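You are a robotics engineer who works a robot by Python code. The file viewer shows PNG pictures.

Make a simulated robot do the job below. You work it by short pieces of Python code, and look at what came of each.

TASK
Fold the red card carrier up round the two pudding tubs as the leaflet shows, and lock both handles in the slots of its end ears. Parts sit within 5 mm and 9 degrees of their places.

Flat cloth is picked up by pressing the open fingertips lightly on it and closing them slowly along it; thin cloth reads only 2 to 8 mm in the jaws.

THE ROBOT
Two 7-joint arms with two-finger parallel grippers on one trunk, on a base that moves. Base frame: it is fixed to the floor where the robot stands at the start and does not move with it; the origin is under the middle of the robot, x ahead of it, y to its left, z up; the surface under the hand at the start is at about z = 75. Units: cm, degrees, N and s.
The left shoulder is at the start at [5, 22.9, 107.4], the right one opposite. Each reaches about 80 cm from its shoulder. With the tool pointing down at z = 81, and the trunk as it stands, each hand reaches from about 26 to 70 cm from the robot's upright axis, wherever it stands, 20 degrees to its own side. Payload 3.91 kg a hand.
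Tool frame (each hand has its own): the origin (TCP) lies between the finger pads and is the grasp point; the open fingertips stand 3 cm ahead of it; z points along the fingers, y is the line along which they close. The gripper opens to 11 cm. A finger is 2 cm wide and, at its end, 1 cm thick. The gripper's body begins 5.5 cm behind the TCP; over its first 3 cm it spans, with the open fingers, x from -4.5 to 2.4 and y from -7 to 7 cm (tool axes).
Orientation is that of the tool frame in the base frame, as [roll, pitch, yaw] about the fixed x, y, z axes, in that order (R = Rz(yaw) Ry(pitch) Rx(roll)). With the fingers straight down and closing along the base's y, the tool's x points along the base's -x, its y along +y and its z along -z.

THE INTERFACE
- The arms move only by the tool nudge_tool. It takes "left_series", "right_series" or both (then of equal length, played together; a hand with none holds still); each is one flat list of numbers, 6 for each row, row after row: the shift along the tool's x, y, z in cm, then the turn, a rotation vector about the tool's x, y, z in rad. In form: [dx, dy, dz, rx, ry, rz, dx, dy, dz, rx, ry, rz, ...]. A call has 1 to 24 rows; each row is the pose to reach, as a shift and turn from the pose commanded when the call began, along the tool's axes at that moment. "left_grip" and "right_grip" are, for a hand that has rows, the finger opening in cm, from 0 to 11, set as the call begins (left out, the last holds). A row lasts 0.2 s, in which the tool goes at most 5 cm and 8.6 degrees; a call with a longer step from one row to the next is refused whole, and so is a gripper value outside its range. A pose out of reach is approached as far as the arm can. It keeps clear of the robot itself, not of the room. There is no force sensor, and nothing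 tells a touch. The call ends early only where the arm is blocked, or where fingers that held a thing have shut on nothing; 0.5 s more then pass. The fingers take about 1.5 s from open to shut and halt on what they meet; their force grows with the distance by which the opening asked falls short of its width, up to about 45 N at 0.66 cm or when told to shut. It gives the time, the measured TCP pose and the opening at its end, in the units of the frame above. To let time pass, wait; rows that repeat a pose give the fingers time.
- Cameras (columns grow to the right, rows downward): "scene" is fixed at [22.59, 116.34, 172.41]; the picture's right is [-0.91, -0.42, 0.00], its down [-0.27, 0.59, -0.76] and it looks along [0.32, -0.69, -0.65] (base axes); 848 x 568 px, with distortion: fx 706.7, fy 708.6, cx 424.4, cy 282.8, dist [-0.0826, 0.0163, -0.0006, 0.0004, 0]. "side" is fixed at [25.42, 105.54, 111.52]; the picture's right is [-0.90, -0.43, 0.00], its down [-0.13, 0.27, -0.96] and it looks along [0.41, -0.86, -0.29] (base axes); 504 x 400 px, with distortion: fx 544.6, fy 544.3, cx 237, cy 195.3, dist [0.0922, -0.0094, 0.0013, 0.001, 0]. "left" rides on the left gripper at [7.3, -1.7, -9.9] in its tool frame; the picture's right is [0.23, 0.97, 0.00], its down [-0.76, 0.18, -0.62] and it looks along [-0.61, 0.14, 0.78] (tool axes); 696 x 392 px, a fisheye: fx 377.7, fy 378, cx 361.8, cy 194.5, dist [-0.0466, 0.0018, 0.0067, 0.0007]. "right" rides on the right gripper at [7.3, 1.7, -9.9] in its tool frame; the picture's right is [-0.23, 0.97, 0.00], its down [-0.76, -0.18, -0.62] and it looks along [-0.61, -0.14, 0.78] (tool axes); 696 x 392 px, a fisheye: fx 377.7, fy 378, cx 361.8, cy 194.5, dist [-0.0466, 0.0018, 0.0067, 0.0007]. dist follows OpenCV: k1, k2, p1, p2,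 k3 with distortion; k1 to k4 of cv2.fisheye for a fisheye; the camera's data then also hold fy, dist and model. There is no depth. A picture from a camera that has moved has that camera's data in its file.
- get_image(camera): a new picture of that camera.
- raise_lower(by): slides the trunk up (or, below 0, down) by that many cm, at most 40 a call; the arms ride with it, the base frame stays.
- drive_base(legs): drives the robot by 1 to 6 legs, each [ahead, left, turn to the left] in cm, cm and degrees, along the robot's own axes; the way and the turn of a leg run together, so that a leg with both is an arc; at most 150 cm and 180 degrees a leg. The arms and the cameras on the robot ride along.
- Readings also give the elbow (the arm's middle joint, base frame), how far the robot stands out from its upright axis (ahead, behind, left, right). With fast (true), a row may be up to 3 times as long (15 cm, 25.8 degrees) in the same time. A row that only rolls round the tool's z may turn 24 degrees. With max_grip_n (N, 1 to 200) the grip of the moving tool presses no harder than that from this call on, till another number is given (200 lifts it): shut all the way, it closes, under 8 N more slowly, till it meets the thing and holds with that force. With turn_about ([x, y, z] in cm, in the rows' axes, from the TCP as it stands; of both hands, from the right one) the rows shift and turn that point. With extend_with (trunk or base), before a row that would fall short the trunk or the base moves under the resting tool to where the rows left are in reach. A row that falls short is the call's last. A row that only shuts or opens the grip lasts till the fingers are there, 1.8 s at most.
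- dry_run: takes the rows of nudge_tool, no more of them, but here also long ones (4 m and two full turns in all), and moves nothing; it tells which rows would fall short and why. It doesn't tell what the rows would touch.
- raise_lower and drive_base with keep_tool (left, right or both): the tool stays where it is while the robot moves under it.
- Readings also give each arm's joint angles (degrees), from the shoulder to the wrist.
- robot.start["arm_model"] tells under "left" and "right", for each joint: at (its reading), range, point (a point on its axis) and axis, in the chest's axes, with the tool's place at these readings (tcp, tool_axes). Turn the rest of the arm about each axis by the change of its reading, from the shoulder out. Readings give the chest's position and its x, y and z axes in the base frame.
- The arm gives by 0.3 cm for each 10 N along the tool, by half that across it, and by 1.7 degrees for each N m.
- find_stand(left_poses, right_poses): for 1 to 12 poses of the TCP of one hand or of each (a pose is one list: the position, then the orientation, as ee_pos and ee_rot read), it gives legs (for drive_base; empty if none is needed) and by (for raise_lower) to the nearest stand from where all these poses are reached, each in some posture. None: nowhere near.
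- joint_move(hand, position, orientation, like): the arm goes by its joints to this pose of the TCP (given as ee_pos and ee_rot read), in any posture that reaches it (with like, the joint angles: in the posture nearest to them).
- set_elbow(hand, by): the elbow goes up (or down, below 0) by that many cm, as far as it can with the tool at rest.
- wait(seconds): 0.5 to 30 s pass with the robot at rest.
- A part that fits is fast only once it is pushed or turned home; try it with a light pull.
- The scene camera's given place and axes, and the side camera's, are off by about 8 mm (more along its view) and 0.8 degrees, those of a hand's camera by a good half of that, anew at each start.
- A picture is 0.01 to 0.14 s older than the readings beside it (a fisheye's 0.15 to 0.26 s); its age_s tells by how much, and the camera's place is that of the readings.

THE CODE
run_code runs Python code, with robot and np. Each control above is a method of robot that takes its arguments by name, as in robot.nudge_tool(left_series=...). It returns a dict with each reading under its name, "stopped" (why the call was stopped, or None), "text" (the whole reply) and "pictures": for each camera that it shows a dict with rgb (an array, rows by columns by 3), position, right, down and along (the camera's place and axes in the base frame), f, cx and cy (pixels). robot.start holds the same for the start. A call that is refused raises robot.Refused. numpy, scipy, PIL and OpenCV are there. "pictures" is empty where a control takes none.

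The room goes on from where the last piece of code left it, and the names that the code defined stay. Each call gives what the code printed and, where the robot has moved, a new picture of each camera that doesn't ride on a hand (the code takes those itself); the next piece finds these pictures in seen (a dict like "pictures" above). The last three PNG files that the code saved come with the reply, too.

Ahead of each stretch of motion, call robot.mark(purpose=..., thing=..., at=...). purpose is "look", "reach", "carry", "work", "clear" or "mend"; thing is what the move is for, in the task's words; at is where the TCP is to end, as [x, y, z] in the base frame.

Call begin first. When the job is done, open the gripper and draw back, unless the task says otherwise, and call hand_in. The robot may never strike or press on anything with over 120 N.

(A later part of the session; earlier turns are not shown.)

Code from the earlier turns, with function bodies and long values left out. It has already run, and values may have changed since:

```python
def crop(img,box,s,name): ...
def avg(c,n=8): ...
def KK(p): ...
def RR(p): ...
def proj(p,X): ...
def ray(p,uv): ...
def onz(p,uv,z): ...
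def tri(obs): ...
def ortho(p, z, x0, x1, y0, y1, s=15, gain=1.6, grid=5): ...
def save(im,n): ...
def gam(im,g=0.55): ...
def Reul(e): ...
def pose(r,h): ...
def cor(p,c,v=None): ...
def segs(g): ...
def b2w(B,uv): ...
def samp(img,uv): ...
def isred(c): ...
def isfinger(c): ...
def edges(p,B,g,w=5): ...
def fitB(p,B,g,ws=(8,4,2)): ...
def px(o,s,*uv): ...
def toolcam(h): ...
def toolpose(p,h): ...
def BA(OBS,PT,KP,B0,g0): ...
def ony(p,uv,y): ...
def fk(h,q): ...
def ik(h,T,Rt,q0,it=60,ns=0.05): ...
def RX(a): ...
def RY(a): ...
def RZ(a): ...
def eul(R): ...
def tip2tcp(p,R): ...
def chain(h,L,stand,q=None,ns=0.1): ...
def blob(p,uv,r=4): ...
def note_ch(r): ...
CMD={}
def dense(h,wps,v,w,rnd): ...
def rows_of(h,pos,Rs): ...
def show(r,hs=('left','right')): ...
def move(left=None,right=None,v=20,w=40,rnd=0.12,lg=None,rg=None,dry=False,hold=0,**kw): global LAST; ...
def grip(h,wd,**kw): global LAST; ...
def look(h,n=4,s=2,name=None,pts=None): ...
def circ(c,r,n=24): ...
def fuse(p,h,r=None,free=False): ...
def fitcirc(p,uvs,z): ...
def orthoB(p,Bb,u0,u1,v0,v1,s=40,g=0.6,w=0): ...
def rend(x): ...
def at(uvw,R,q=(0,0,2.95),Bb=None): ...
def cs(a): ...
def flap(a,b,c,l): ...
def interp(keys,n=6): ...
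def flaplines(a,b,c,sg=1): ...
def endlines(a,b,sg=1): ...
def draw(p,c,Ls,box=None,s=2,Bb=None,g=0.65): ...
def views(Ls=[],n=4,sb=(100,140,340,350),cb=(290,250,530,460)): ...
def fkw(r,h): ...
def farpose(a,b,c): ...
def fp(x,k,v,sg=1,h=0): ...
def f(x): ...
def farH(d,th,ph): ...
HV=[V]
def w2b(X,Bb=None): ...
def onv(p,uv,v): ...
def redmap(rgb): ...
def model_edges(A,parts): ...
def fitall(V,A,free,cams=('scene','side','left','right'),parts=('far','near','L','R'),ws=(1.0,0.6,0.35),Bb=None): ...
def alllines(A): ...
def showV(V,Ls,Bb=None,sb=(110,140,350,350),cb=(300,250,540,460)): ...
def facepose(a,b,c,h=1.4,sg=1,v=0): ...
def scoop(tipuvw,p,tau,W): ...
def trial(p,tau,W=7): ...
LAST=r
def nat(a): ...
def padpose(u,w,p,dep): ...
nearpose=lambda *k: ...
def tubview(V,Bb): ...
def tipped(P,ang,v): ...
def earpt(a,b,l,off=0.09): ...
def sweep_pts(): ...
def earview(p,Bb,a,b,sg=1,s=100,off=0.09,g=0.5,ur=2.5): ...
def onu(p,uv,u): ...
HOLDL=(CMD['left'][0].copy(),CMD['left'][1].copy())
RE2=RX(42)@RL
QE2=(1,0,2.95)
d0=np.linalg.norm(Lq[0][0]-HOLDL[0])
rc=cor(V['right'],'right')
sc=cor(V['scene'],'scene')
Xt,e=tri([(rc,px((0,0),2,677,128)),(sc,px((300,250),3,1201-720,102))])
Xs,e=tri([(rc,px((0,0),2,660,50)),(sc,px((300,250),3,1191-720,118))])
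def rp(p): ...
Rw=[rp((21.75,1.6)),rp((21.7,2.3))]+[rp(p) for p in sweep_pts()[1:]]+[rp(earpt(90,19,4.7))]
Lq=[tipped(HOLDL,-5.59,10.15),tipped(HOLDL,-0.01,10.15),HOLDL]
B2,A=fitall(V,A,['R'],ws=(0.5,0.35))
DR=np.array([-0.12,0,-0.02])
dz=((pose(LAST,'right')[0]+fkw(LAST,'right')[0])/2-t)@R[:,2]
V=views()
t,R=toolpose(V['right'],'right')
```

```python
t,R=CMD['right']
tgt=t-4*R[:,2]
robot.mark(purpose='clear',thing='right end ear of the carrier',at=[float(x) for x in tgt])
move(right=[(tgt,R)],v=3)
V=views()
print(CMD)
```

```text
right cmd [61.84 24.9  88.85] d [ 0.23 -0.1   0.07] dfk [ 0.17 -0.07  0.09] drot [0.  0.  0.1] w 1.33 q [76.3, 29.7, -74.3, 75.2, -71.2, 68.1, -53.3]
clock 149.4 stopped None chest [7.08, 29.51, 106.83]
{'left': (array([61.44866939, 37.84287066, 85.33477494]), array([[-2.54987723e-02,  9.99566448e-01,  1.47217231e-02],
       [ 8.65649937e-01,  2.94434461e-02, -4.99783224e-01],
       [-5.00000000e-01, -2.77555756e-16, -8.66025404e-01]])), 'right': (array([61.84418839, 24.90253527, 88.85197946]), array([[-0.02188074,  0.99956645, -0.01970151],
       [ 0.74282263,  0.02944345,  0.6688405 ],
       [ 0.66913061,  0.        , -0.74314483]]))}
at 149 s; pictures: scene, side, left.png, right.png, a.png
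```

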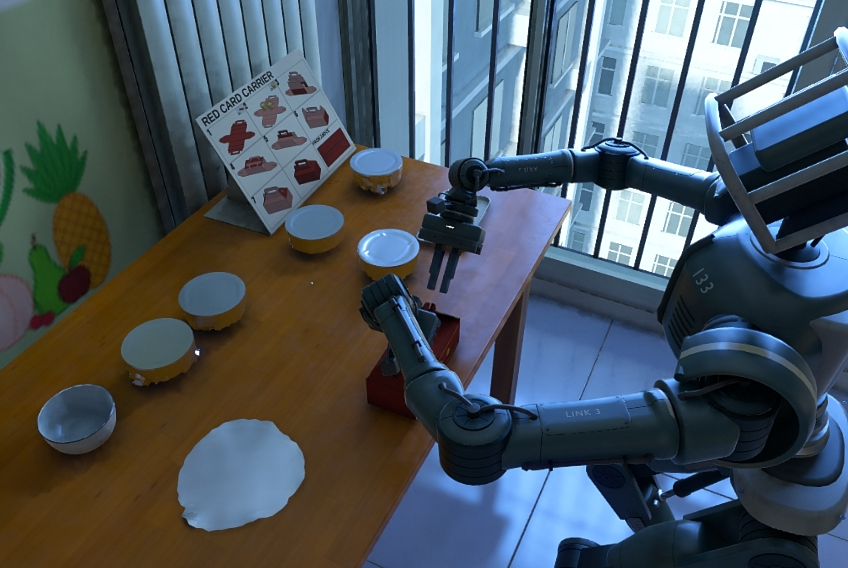

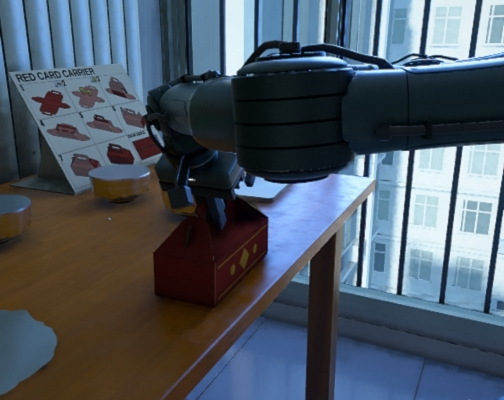

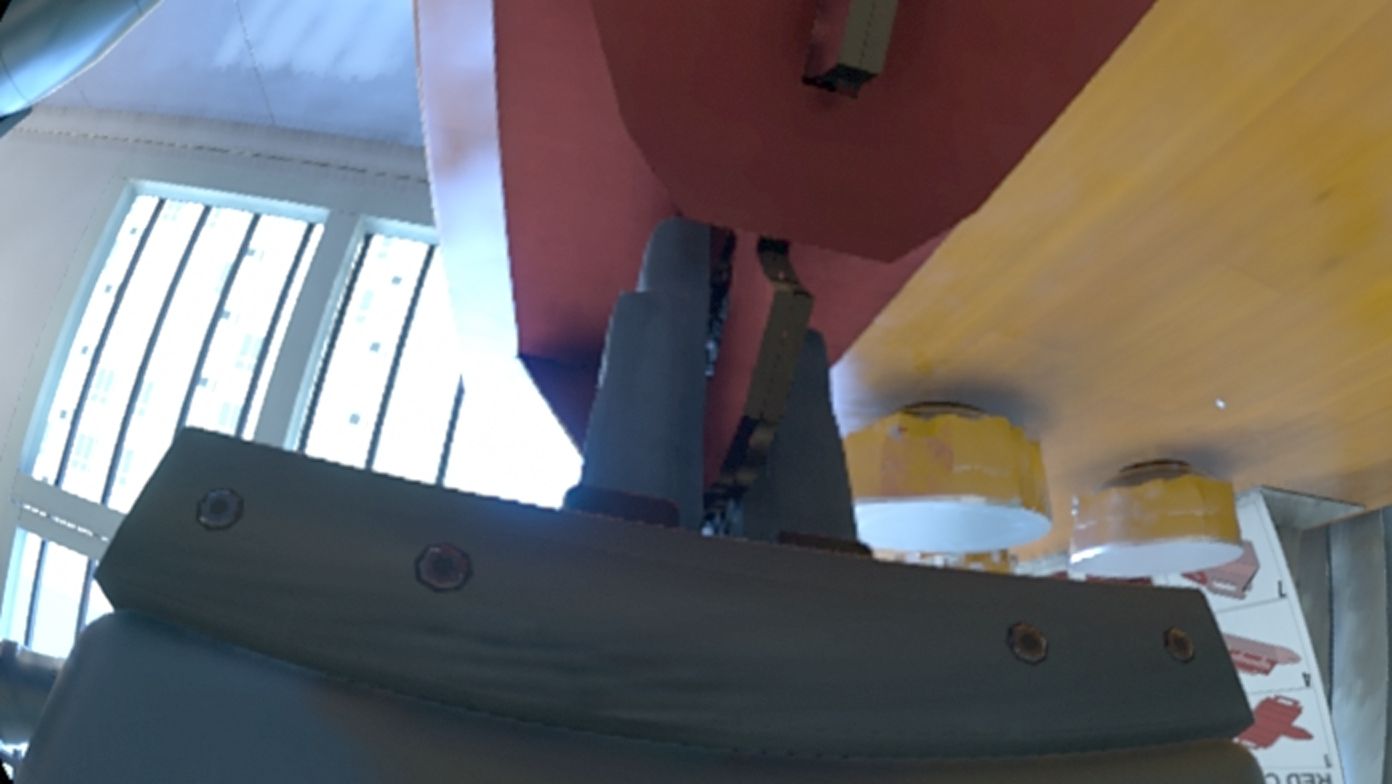

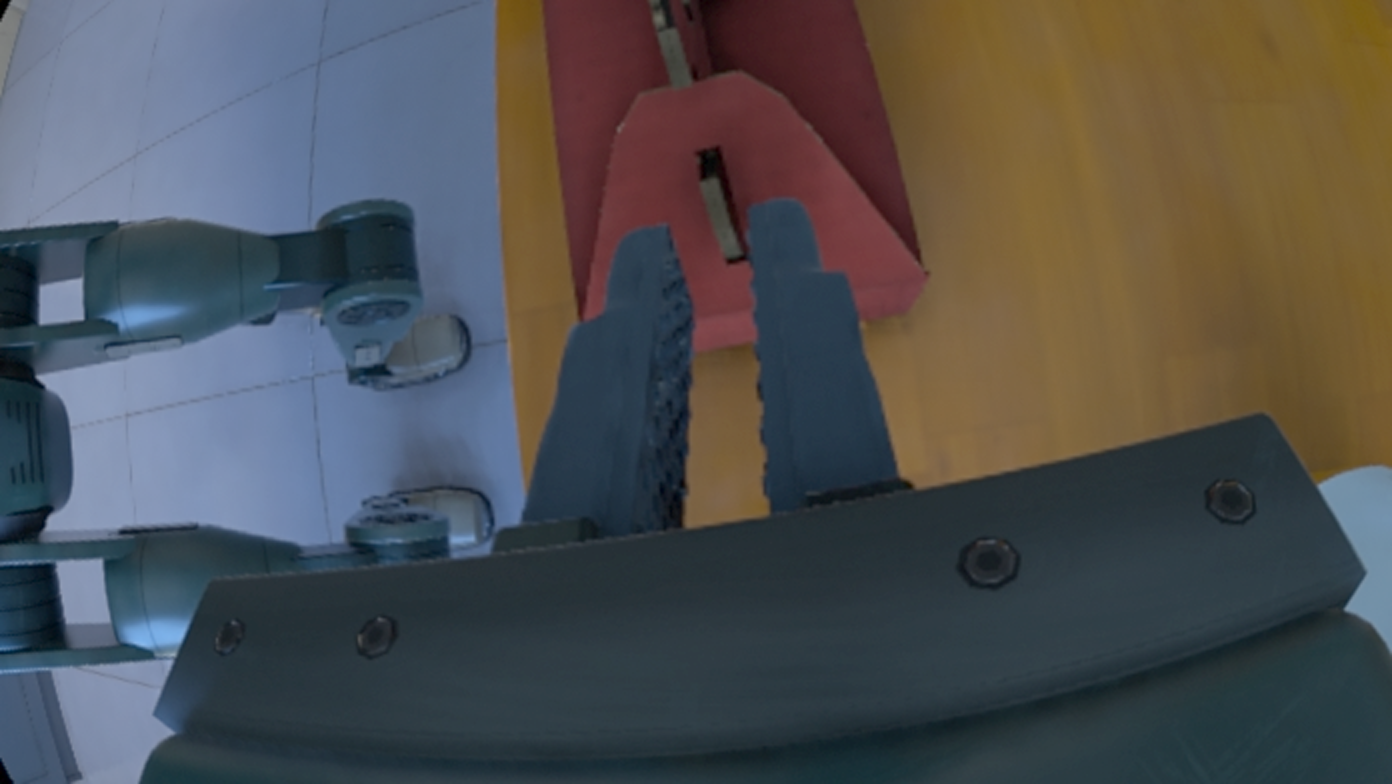

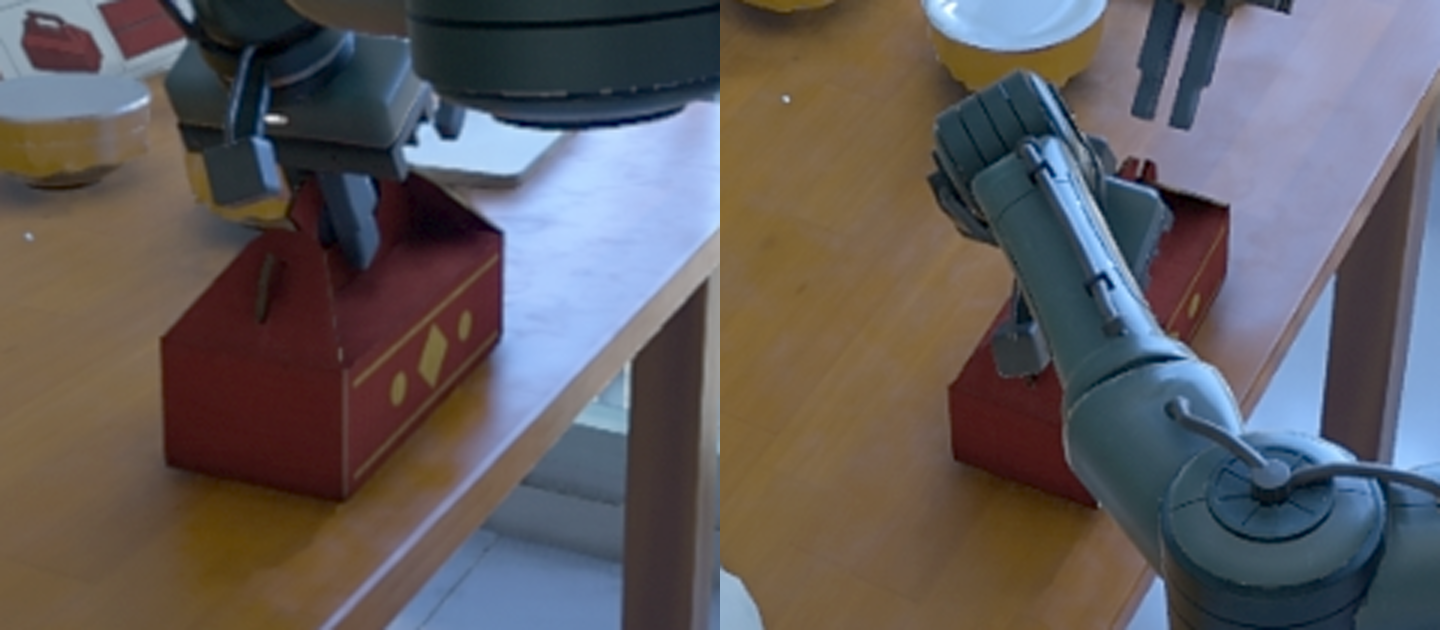

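```python
print(A)
import inspect
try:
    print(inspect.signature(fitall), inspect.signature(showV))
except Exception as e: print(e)
import PIL.Image as Image
p=robot.get_image(camera='right')['pictures']['right']
im=Image.fromarray(p['rgb'][0:190,250:490]).resize((1200,950),Image.BICUBIC); im.save('b.png')
```

```text
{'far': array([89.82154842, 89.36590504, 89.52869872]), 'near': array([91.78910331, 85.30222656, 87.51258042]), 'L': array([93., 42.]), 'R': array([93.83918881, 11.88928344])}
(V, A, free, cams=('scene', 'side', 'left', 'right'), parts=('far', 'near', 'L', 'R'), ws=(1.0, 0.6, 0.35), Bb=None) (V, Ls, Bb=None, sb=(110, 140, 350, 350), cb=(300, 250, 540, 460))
at 149 s; pictures: b.png
```

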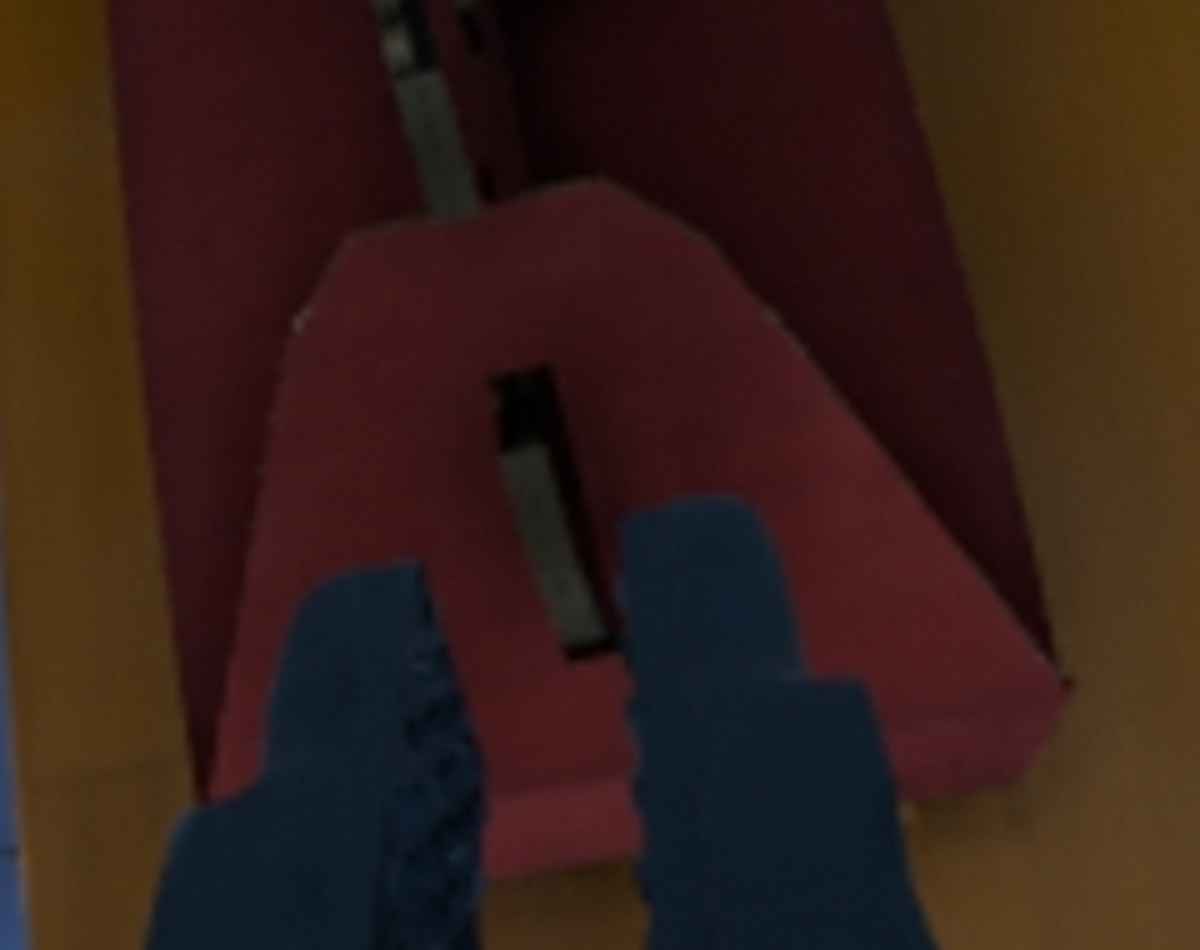

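```python
A['R']=np.array([93.,42.])
print(inspect.getdoc(fitall))
```

```text
None
at 149 s; pictures: none, as the robot has not moved
```

```python
A['far']=np.array([90,90,90.]);A['near']=np.array([90,90,90.])
B2,A2=fitall(V,A,['L','R'],ws=(0.6,0.4,0.3))
showV(V,alllines(A2),B2)
```

```text
B [61.62 36.62 75.08  1.66] {'L': array([92.7, 40.9]), 'R': array([92.7, 42.6])} {'scene': 75, 'side': 69, 'left': 41, 'right': 42} 0.6
at 149 s; pictures: left.png, right.png, a.png
```

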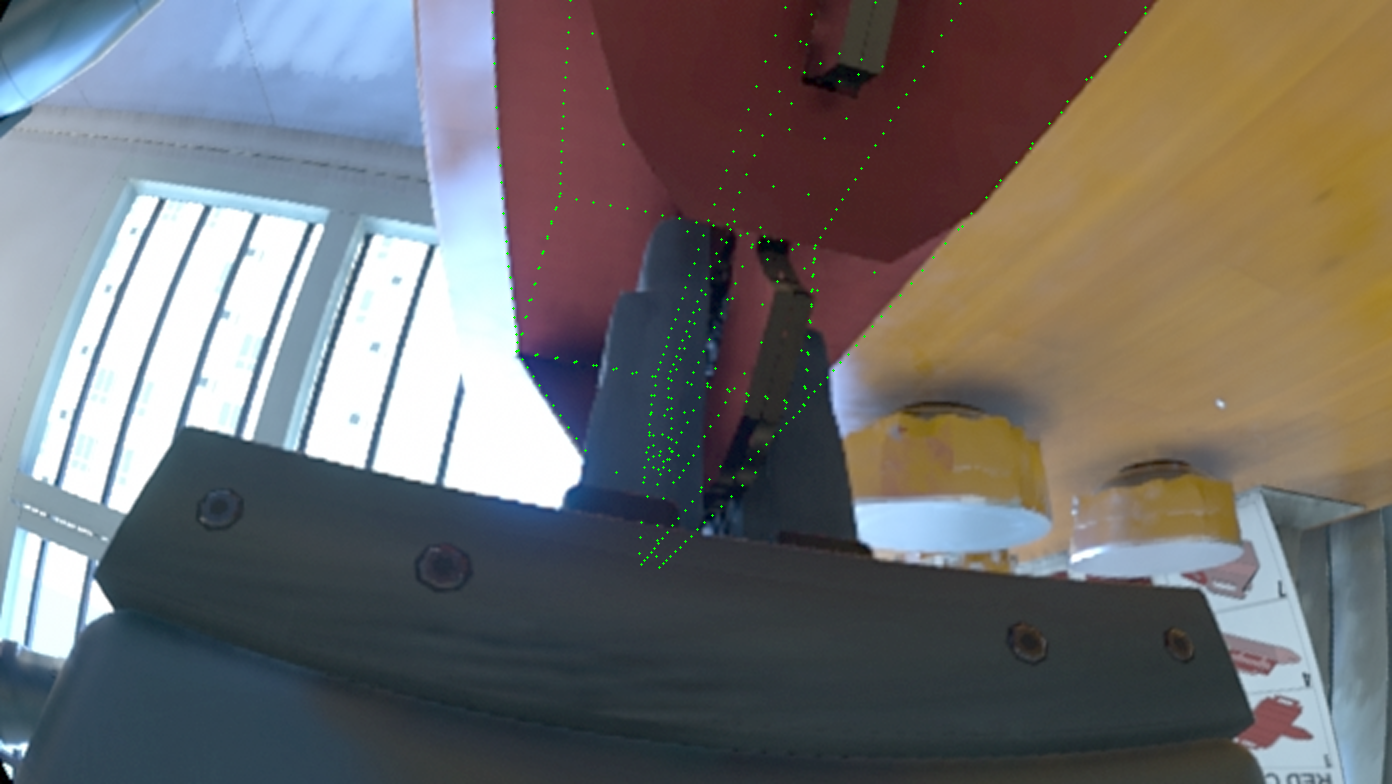

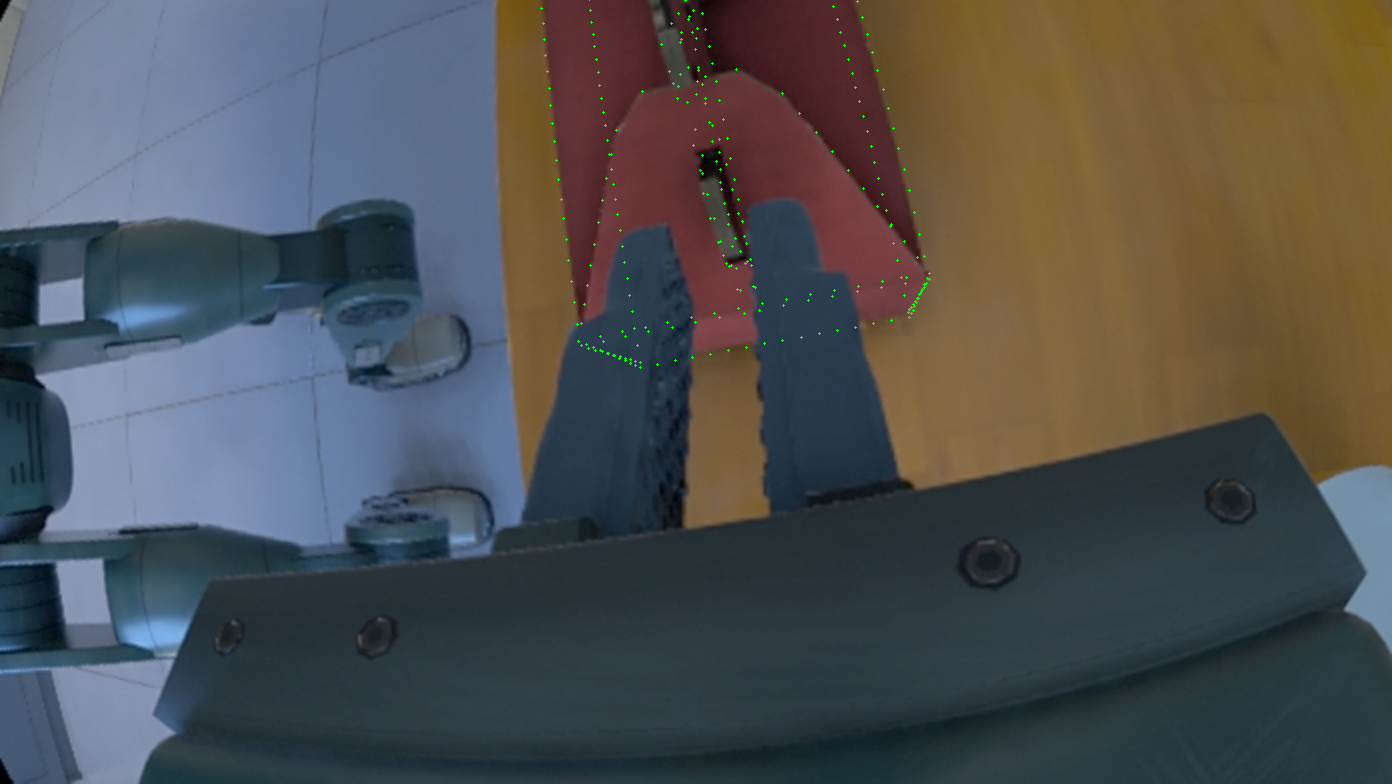

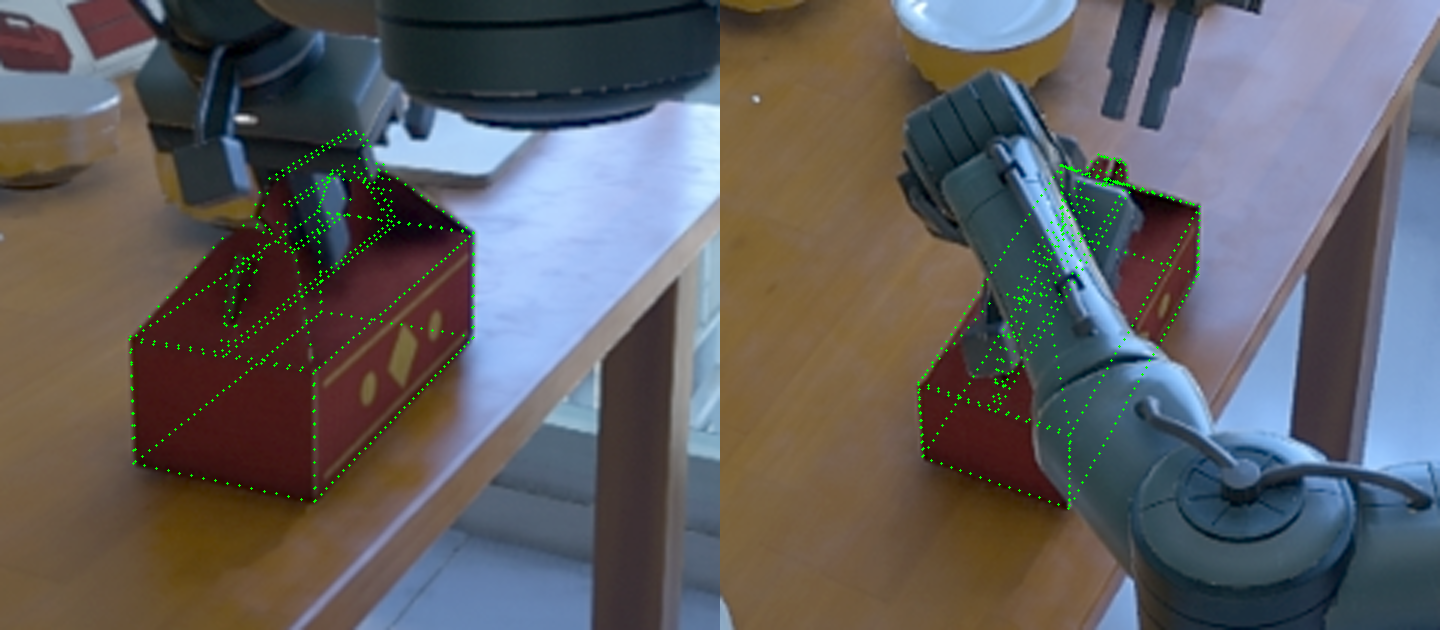

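```python
t,R=CMD['left']; T0=t.copy()
up=T0+np.array([0,0,1.3])
robot.mark(purpose='work',thing='handles of the carrier (light pull on the locks)',at=[float(x) for x in up])
move(left=[(up,R)],v=2)
V=views()
```

```text
left cmd [61.45 37.84 86.63] d [ 0.03 -0.   -0.  ] dfk [ 0.05  0.02 -0.01] drot [-0.   0.1  0.1] w 0.32 q [86.7, 32.6, -91.7, 78.7, 109.9, -64.7, -48.0]
clock 150.9 stopped None chest [7.1, 29.52, 106.83]
at 151 s; pictures: scene, side, left.png, right.png, a.png
```

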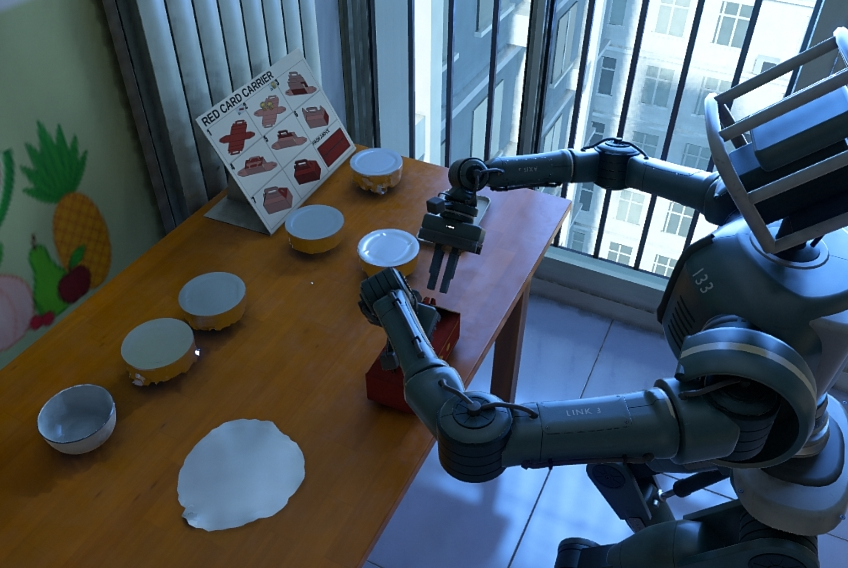

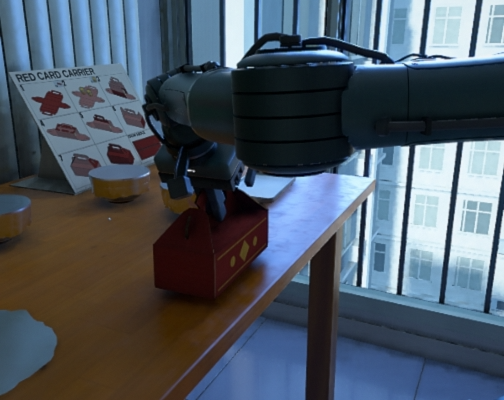

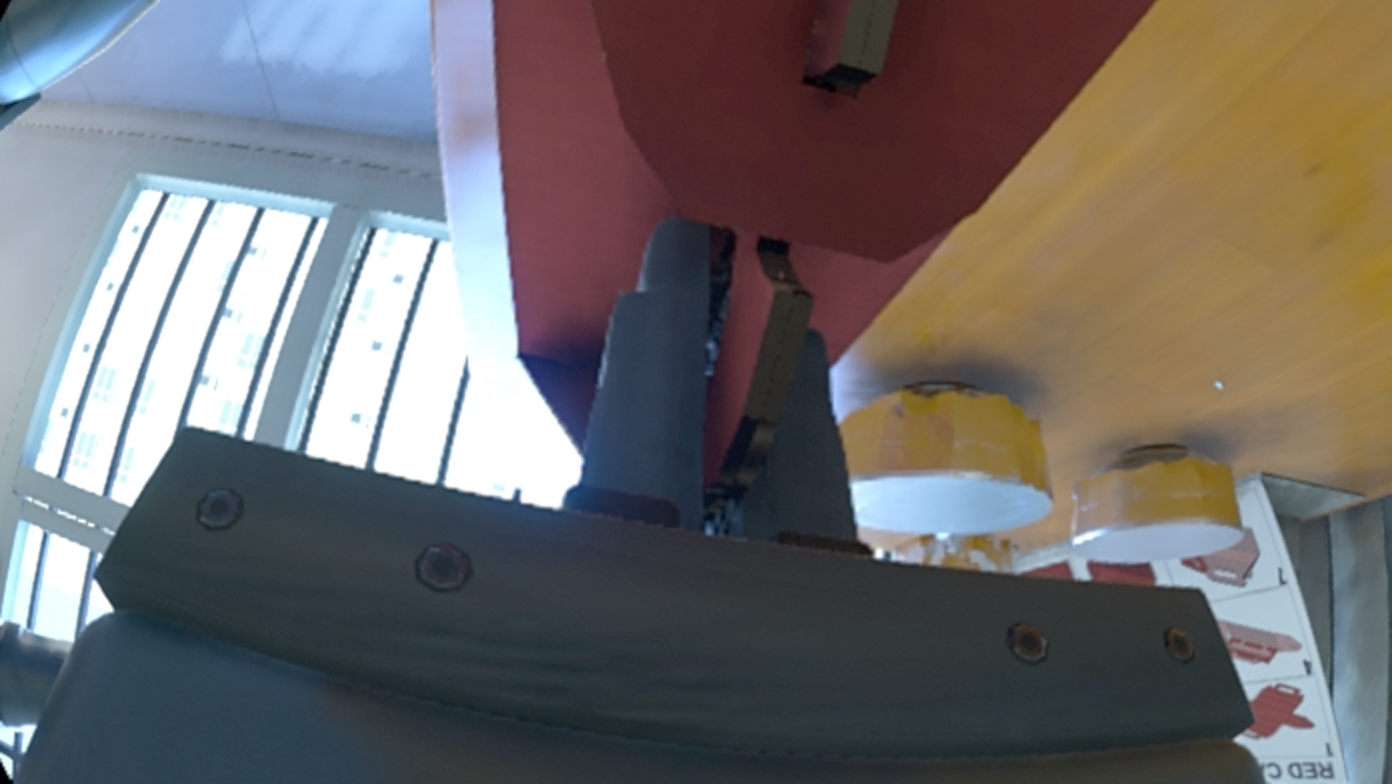

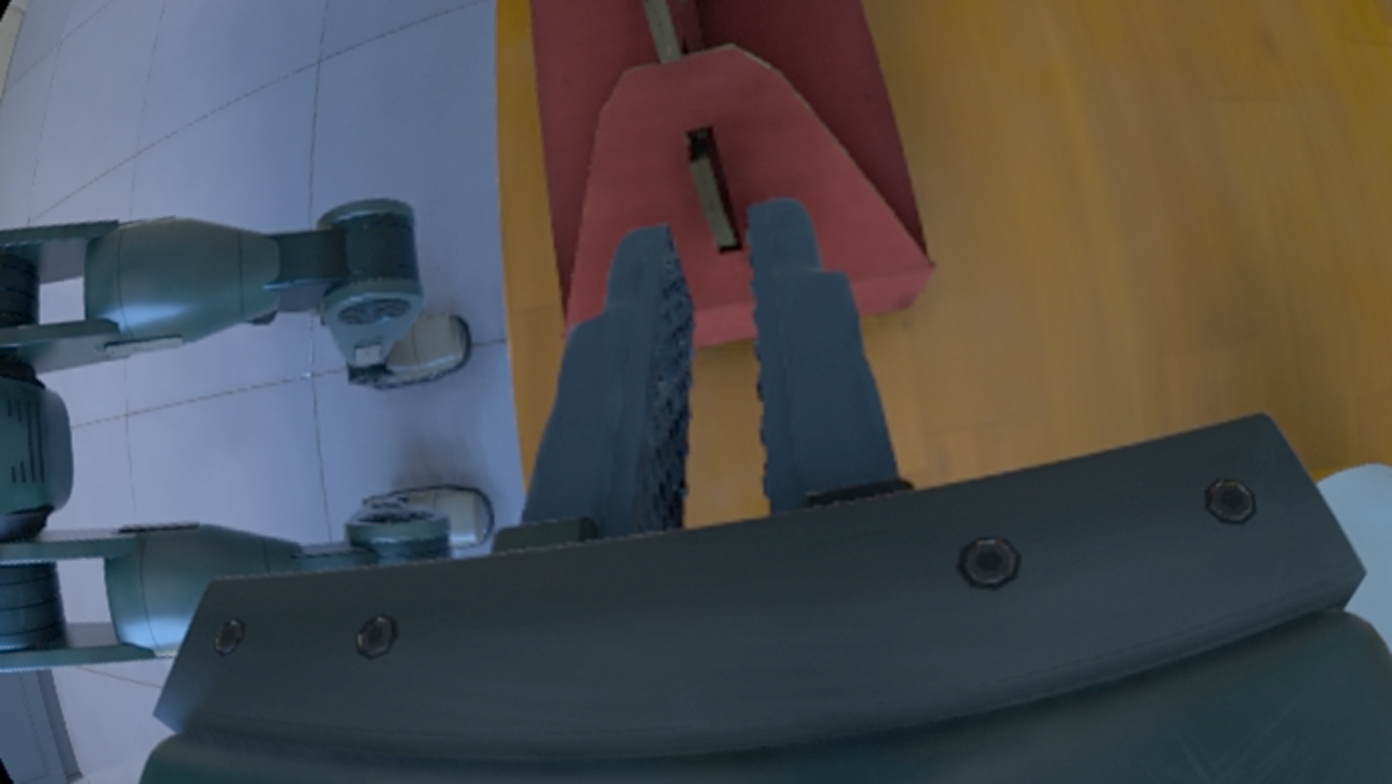

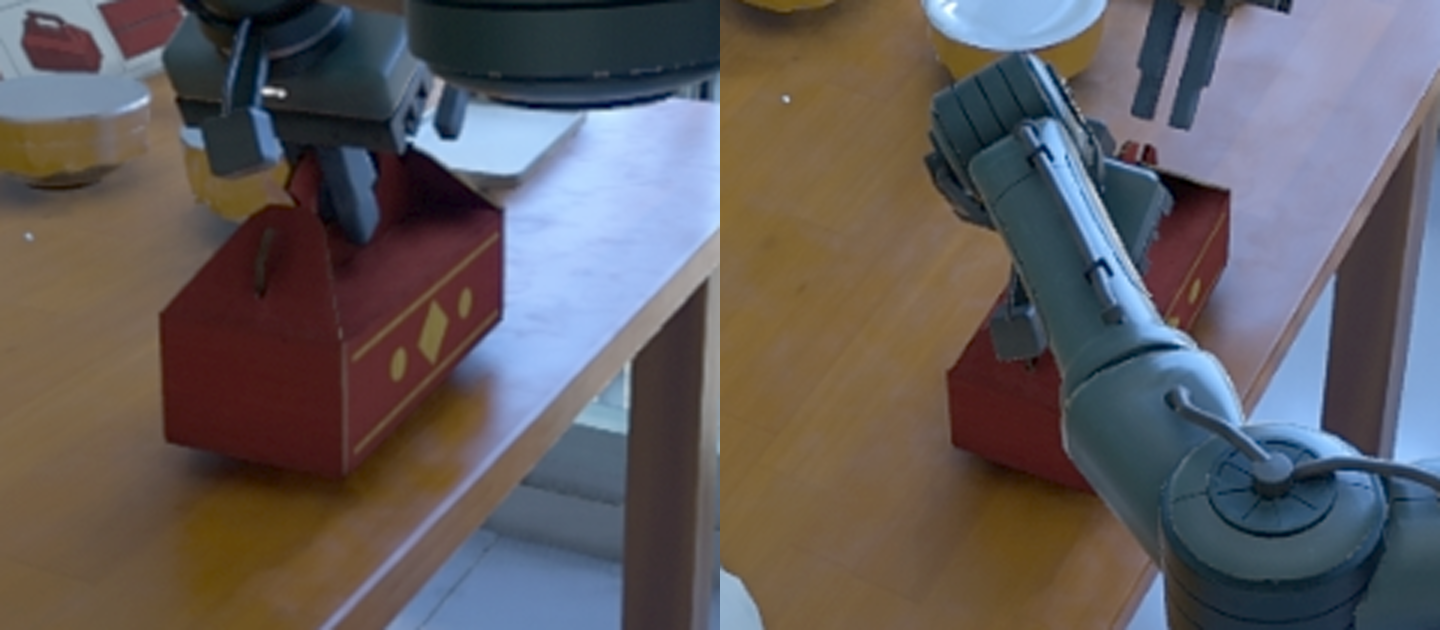

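```python
R=CMD['left'][1]
robot.mark(purpose='carry',thing='red card carrier',at=[float(x) for x in T0])
move(left=[(T0,R)],v=2)
out=T0-9*R[:,2]
robot.mark(purpose='clear',thing='handles of the carrier',at=[float(x) for x in out])
grip('left',3.0)
V=views()
```

```text
left cmd [61.45 37.84 85.33] d [ 0.12 -0.02  0.1 ] dfk [0.16 0.03 0.12] drot [-0.  -0.   0.1] w 0.32 q [85.4, 32.4, -91.8, 78.2, 109.2, -63.7, -48.5]
clock 152.2 stopped None chest [7.09, 29.52, 106.83]
left cmd [61.45 37.84 85.33] d [0.2  0.04 0.08] dfk [ 0.14 -0.06  0.03] drot [-0.  -0.   0.1] w 3.04 q [85.3, 32.3, -91.8, 78.2, 109.1, -63.6, -48.6]
clock 153.0 stopped None chest [7.08, 29.51, 106.83]
at 153 s; pictures: scene, side, left.png, right.png, a.png
```

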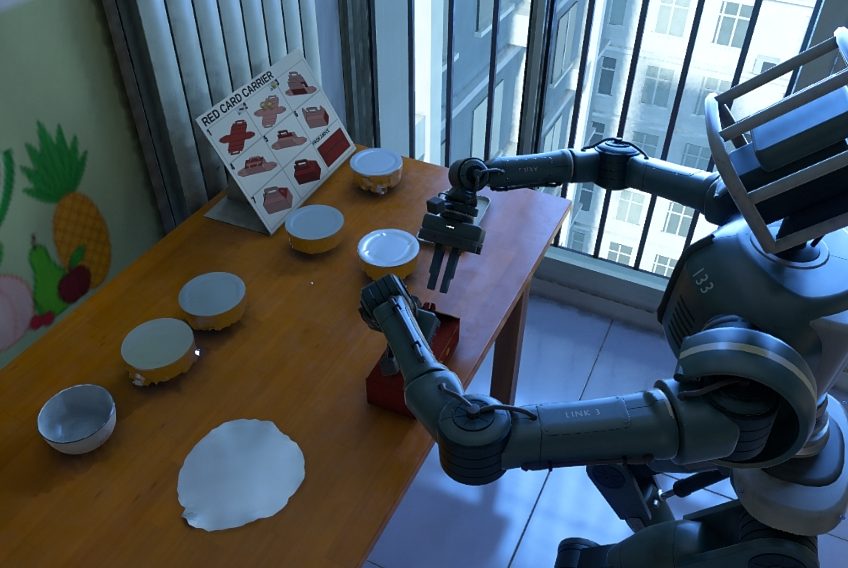

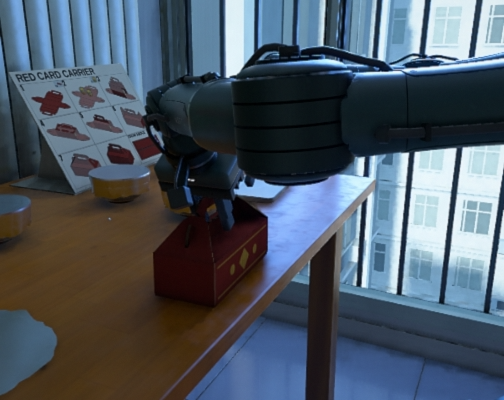

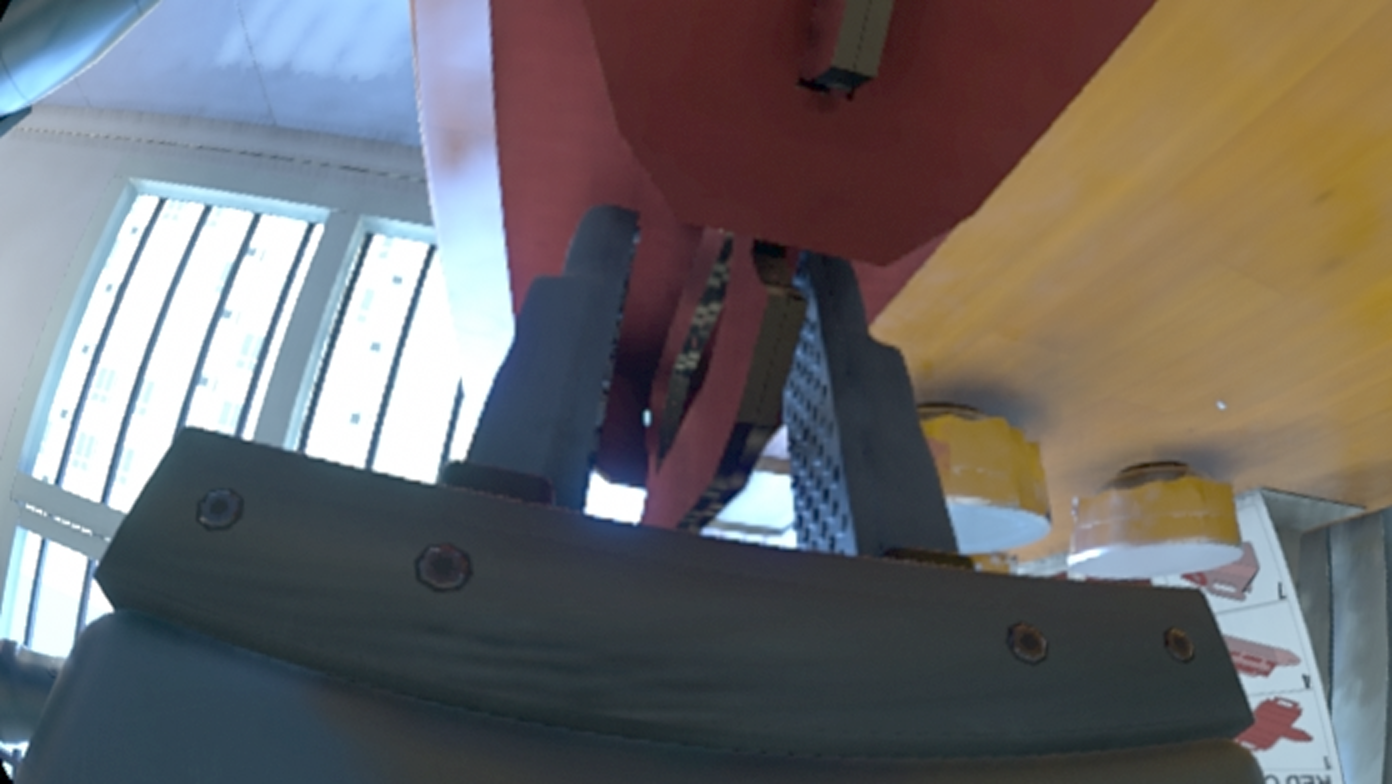

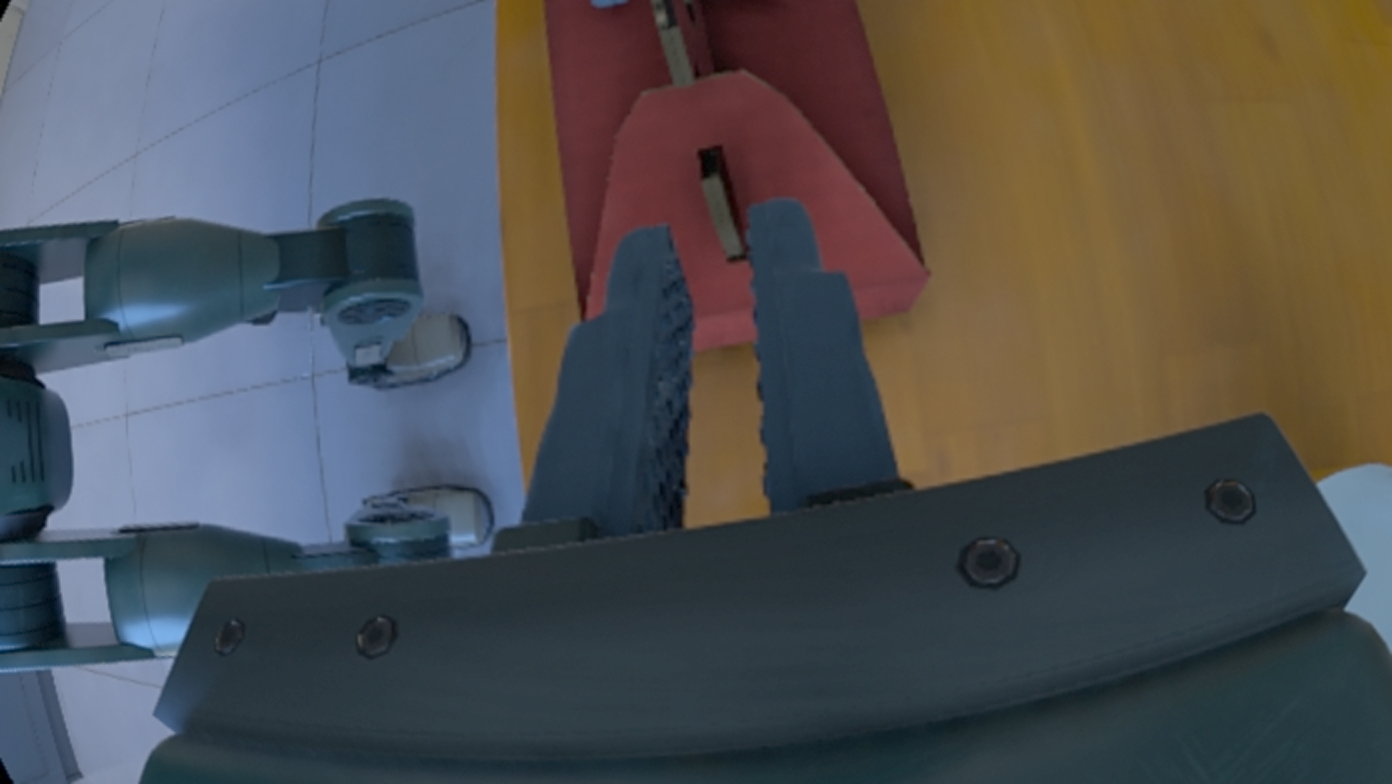

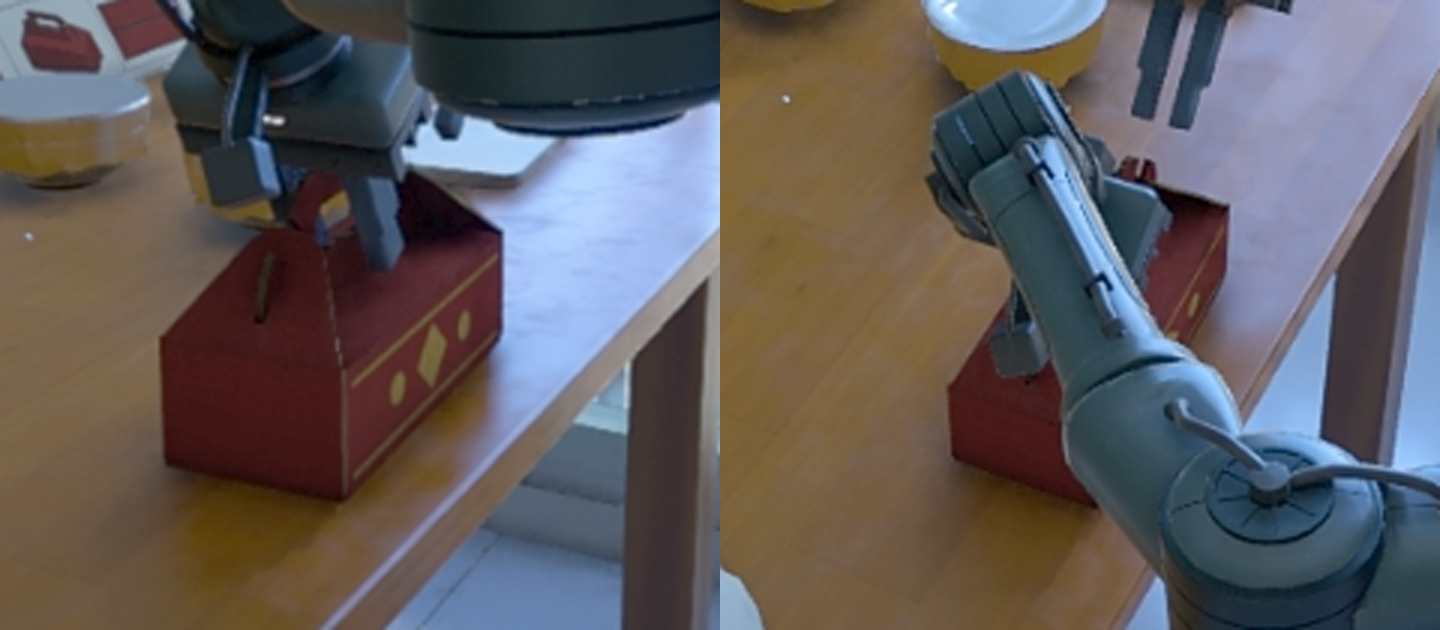

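```python
tl,Rl=CMD['left']; tr,Rr=CMD['right']
Lp=[(tl+np.array([0,1.0,8.]),Rl),(tl+np.array([-4,8.,19.]),Rl)]
Rp=[(tr+np.array([-1,-3.,5.]),Rr),(tr+np.array([-4,-7.,12.]),Rr)]
print(move(left=Lp,right=Rp,v=10,dry=True))
```

```text
14 rows; every row is in reach
None
at 153 s; pictures: scene, side
```

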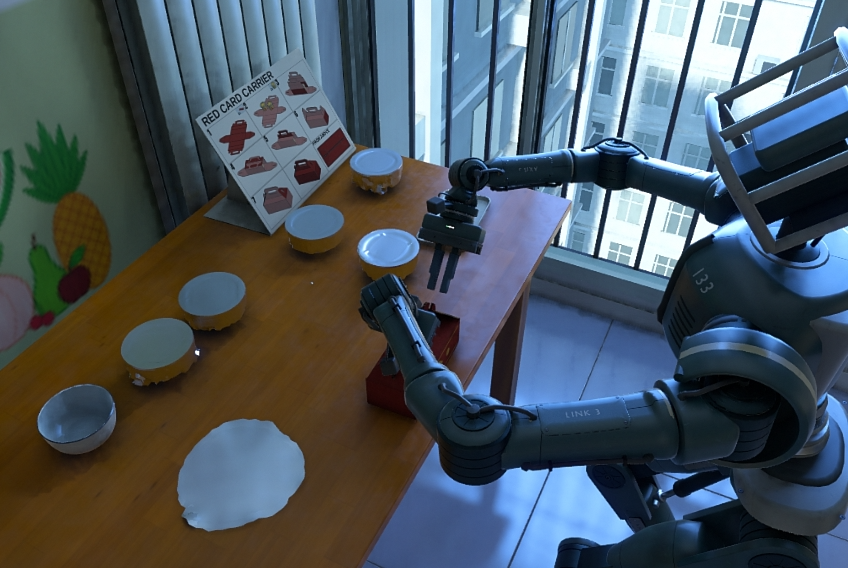

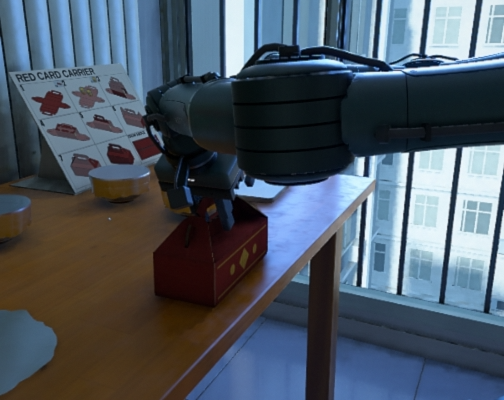

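```python
robot.mark(purpose='clear',thing='red card carrier',at=[float(x) for x in Lp[-1][0]])
move(left=Lp,right=Rp,v=10,lg=8,rg=8)
V=views()
```

```text
left cmd [ 57.45  45.84 104.33] d [0.12 0.09 0.01] dfk [ 0.17  0.1  -0.02] drot [-0.  -0.   0.1] w 7.99 q [102.6, 45.2, -83.4, 85.4, 119.3, -84.8, -44.5]
right cmd [ 57.84  17.9  100.85] d [0.11 0.05 0.09] dfk [0.12 0.01 0.09] drot [0.  0.  0.1] w 7.96 q [85.6, 42.5, -68.4, 87.0, -63.9, 79.3, -46.4]
clock 156.3 stopped None chest [7.08, 29.51, 106.87]
at 156 s; pictures: scene, side, left.png, right.png, a.png
```

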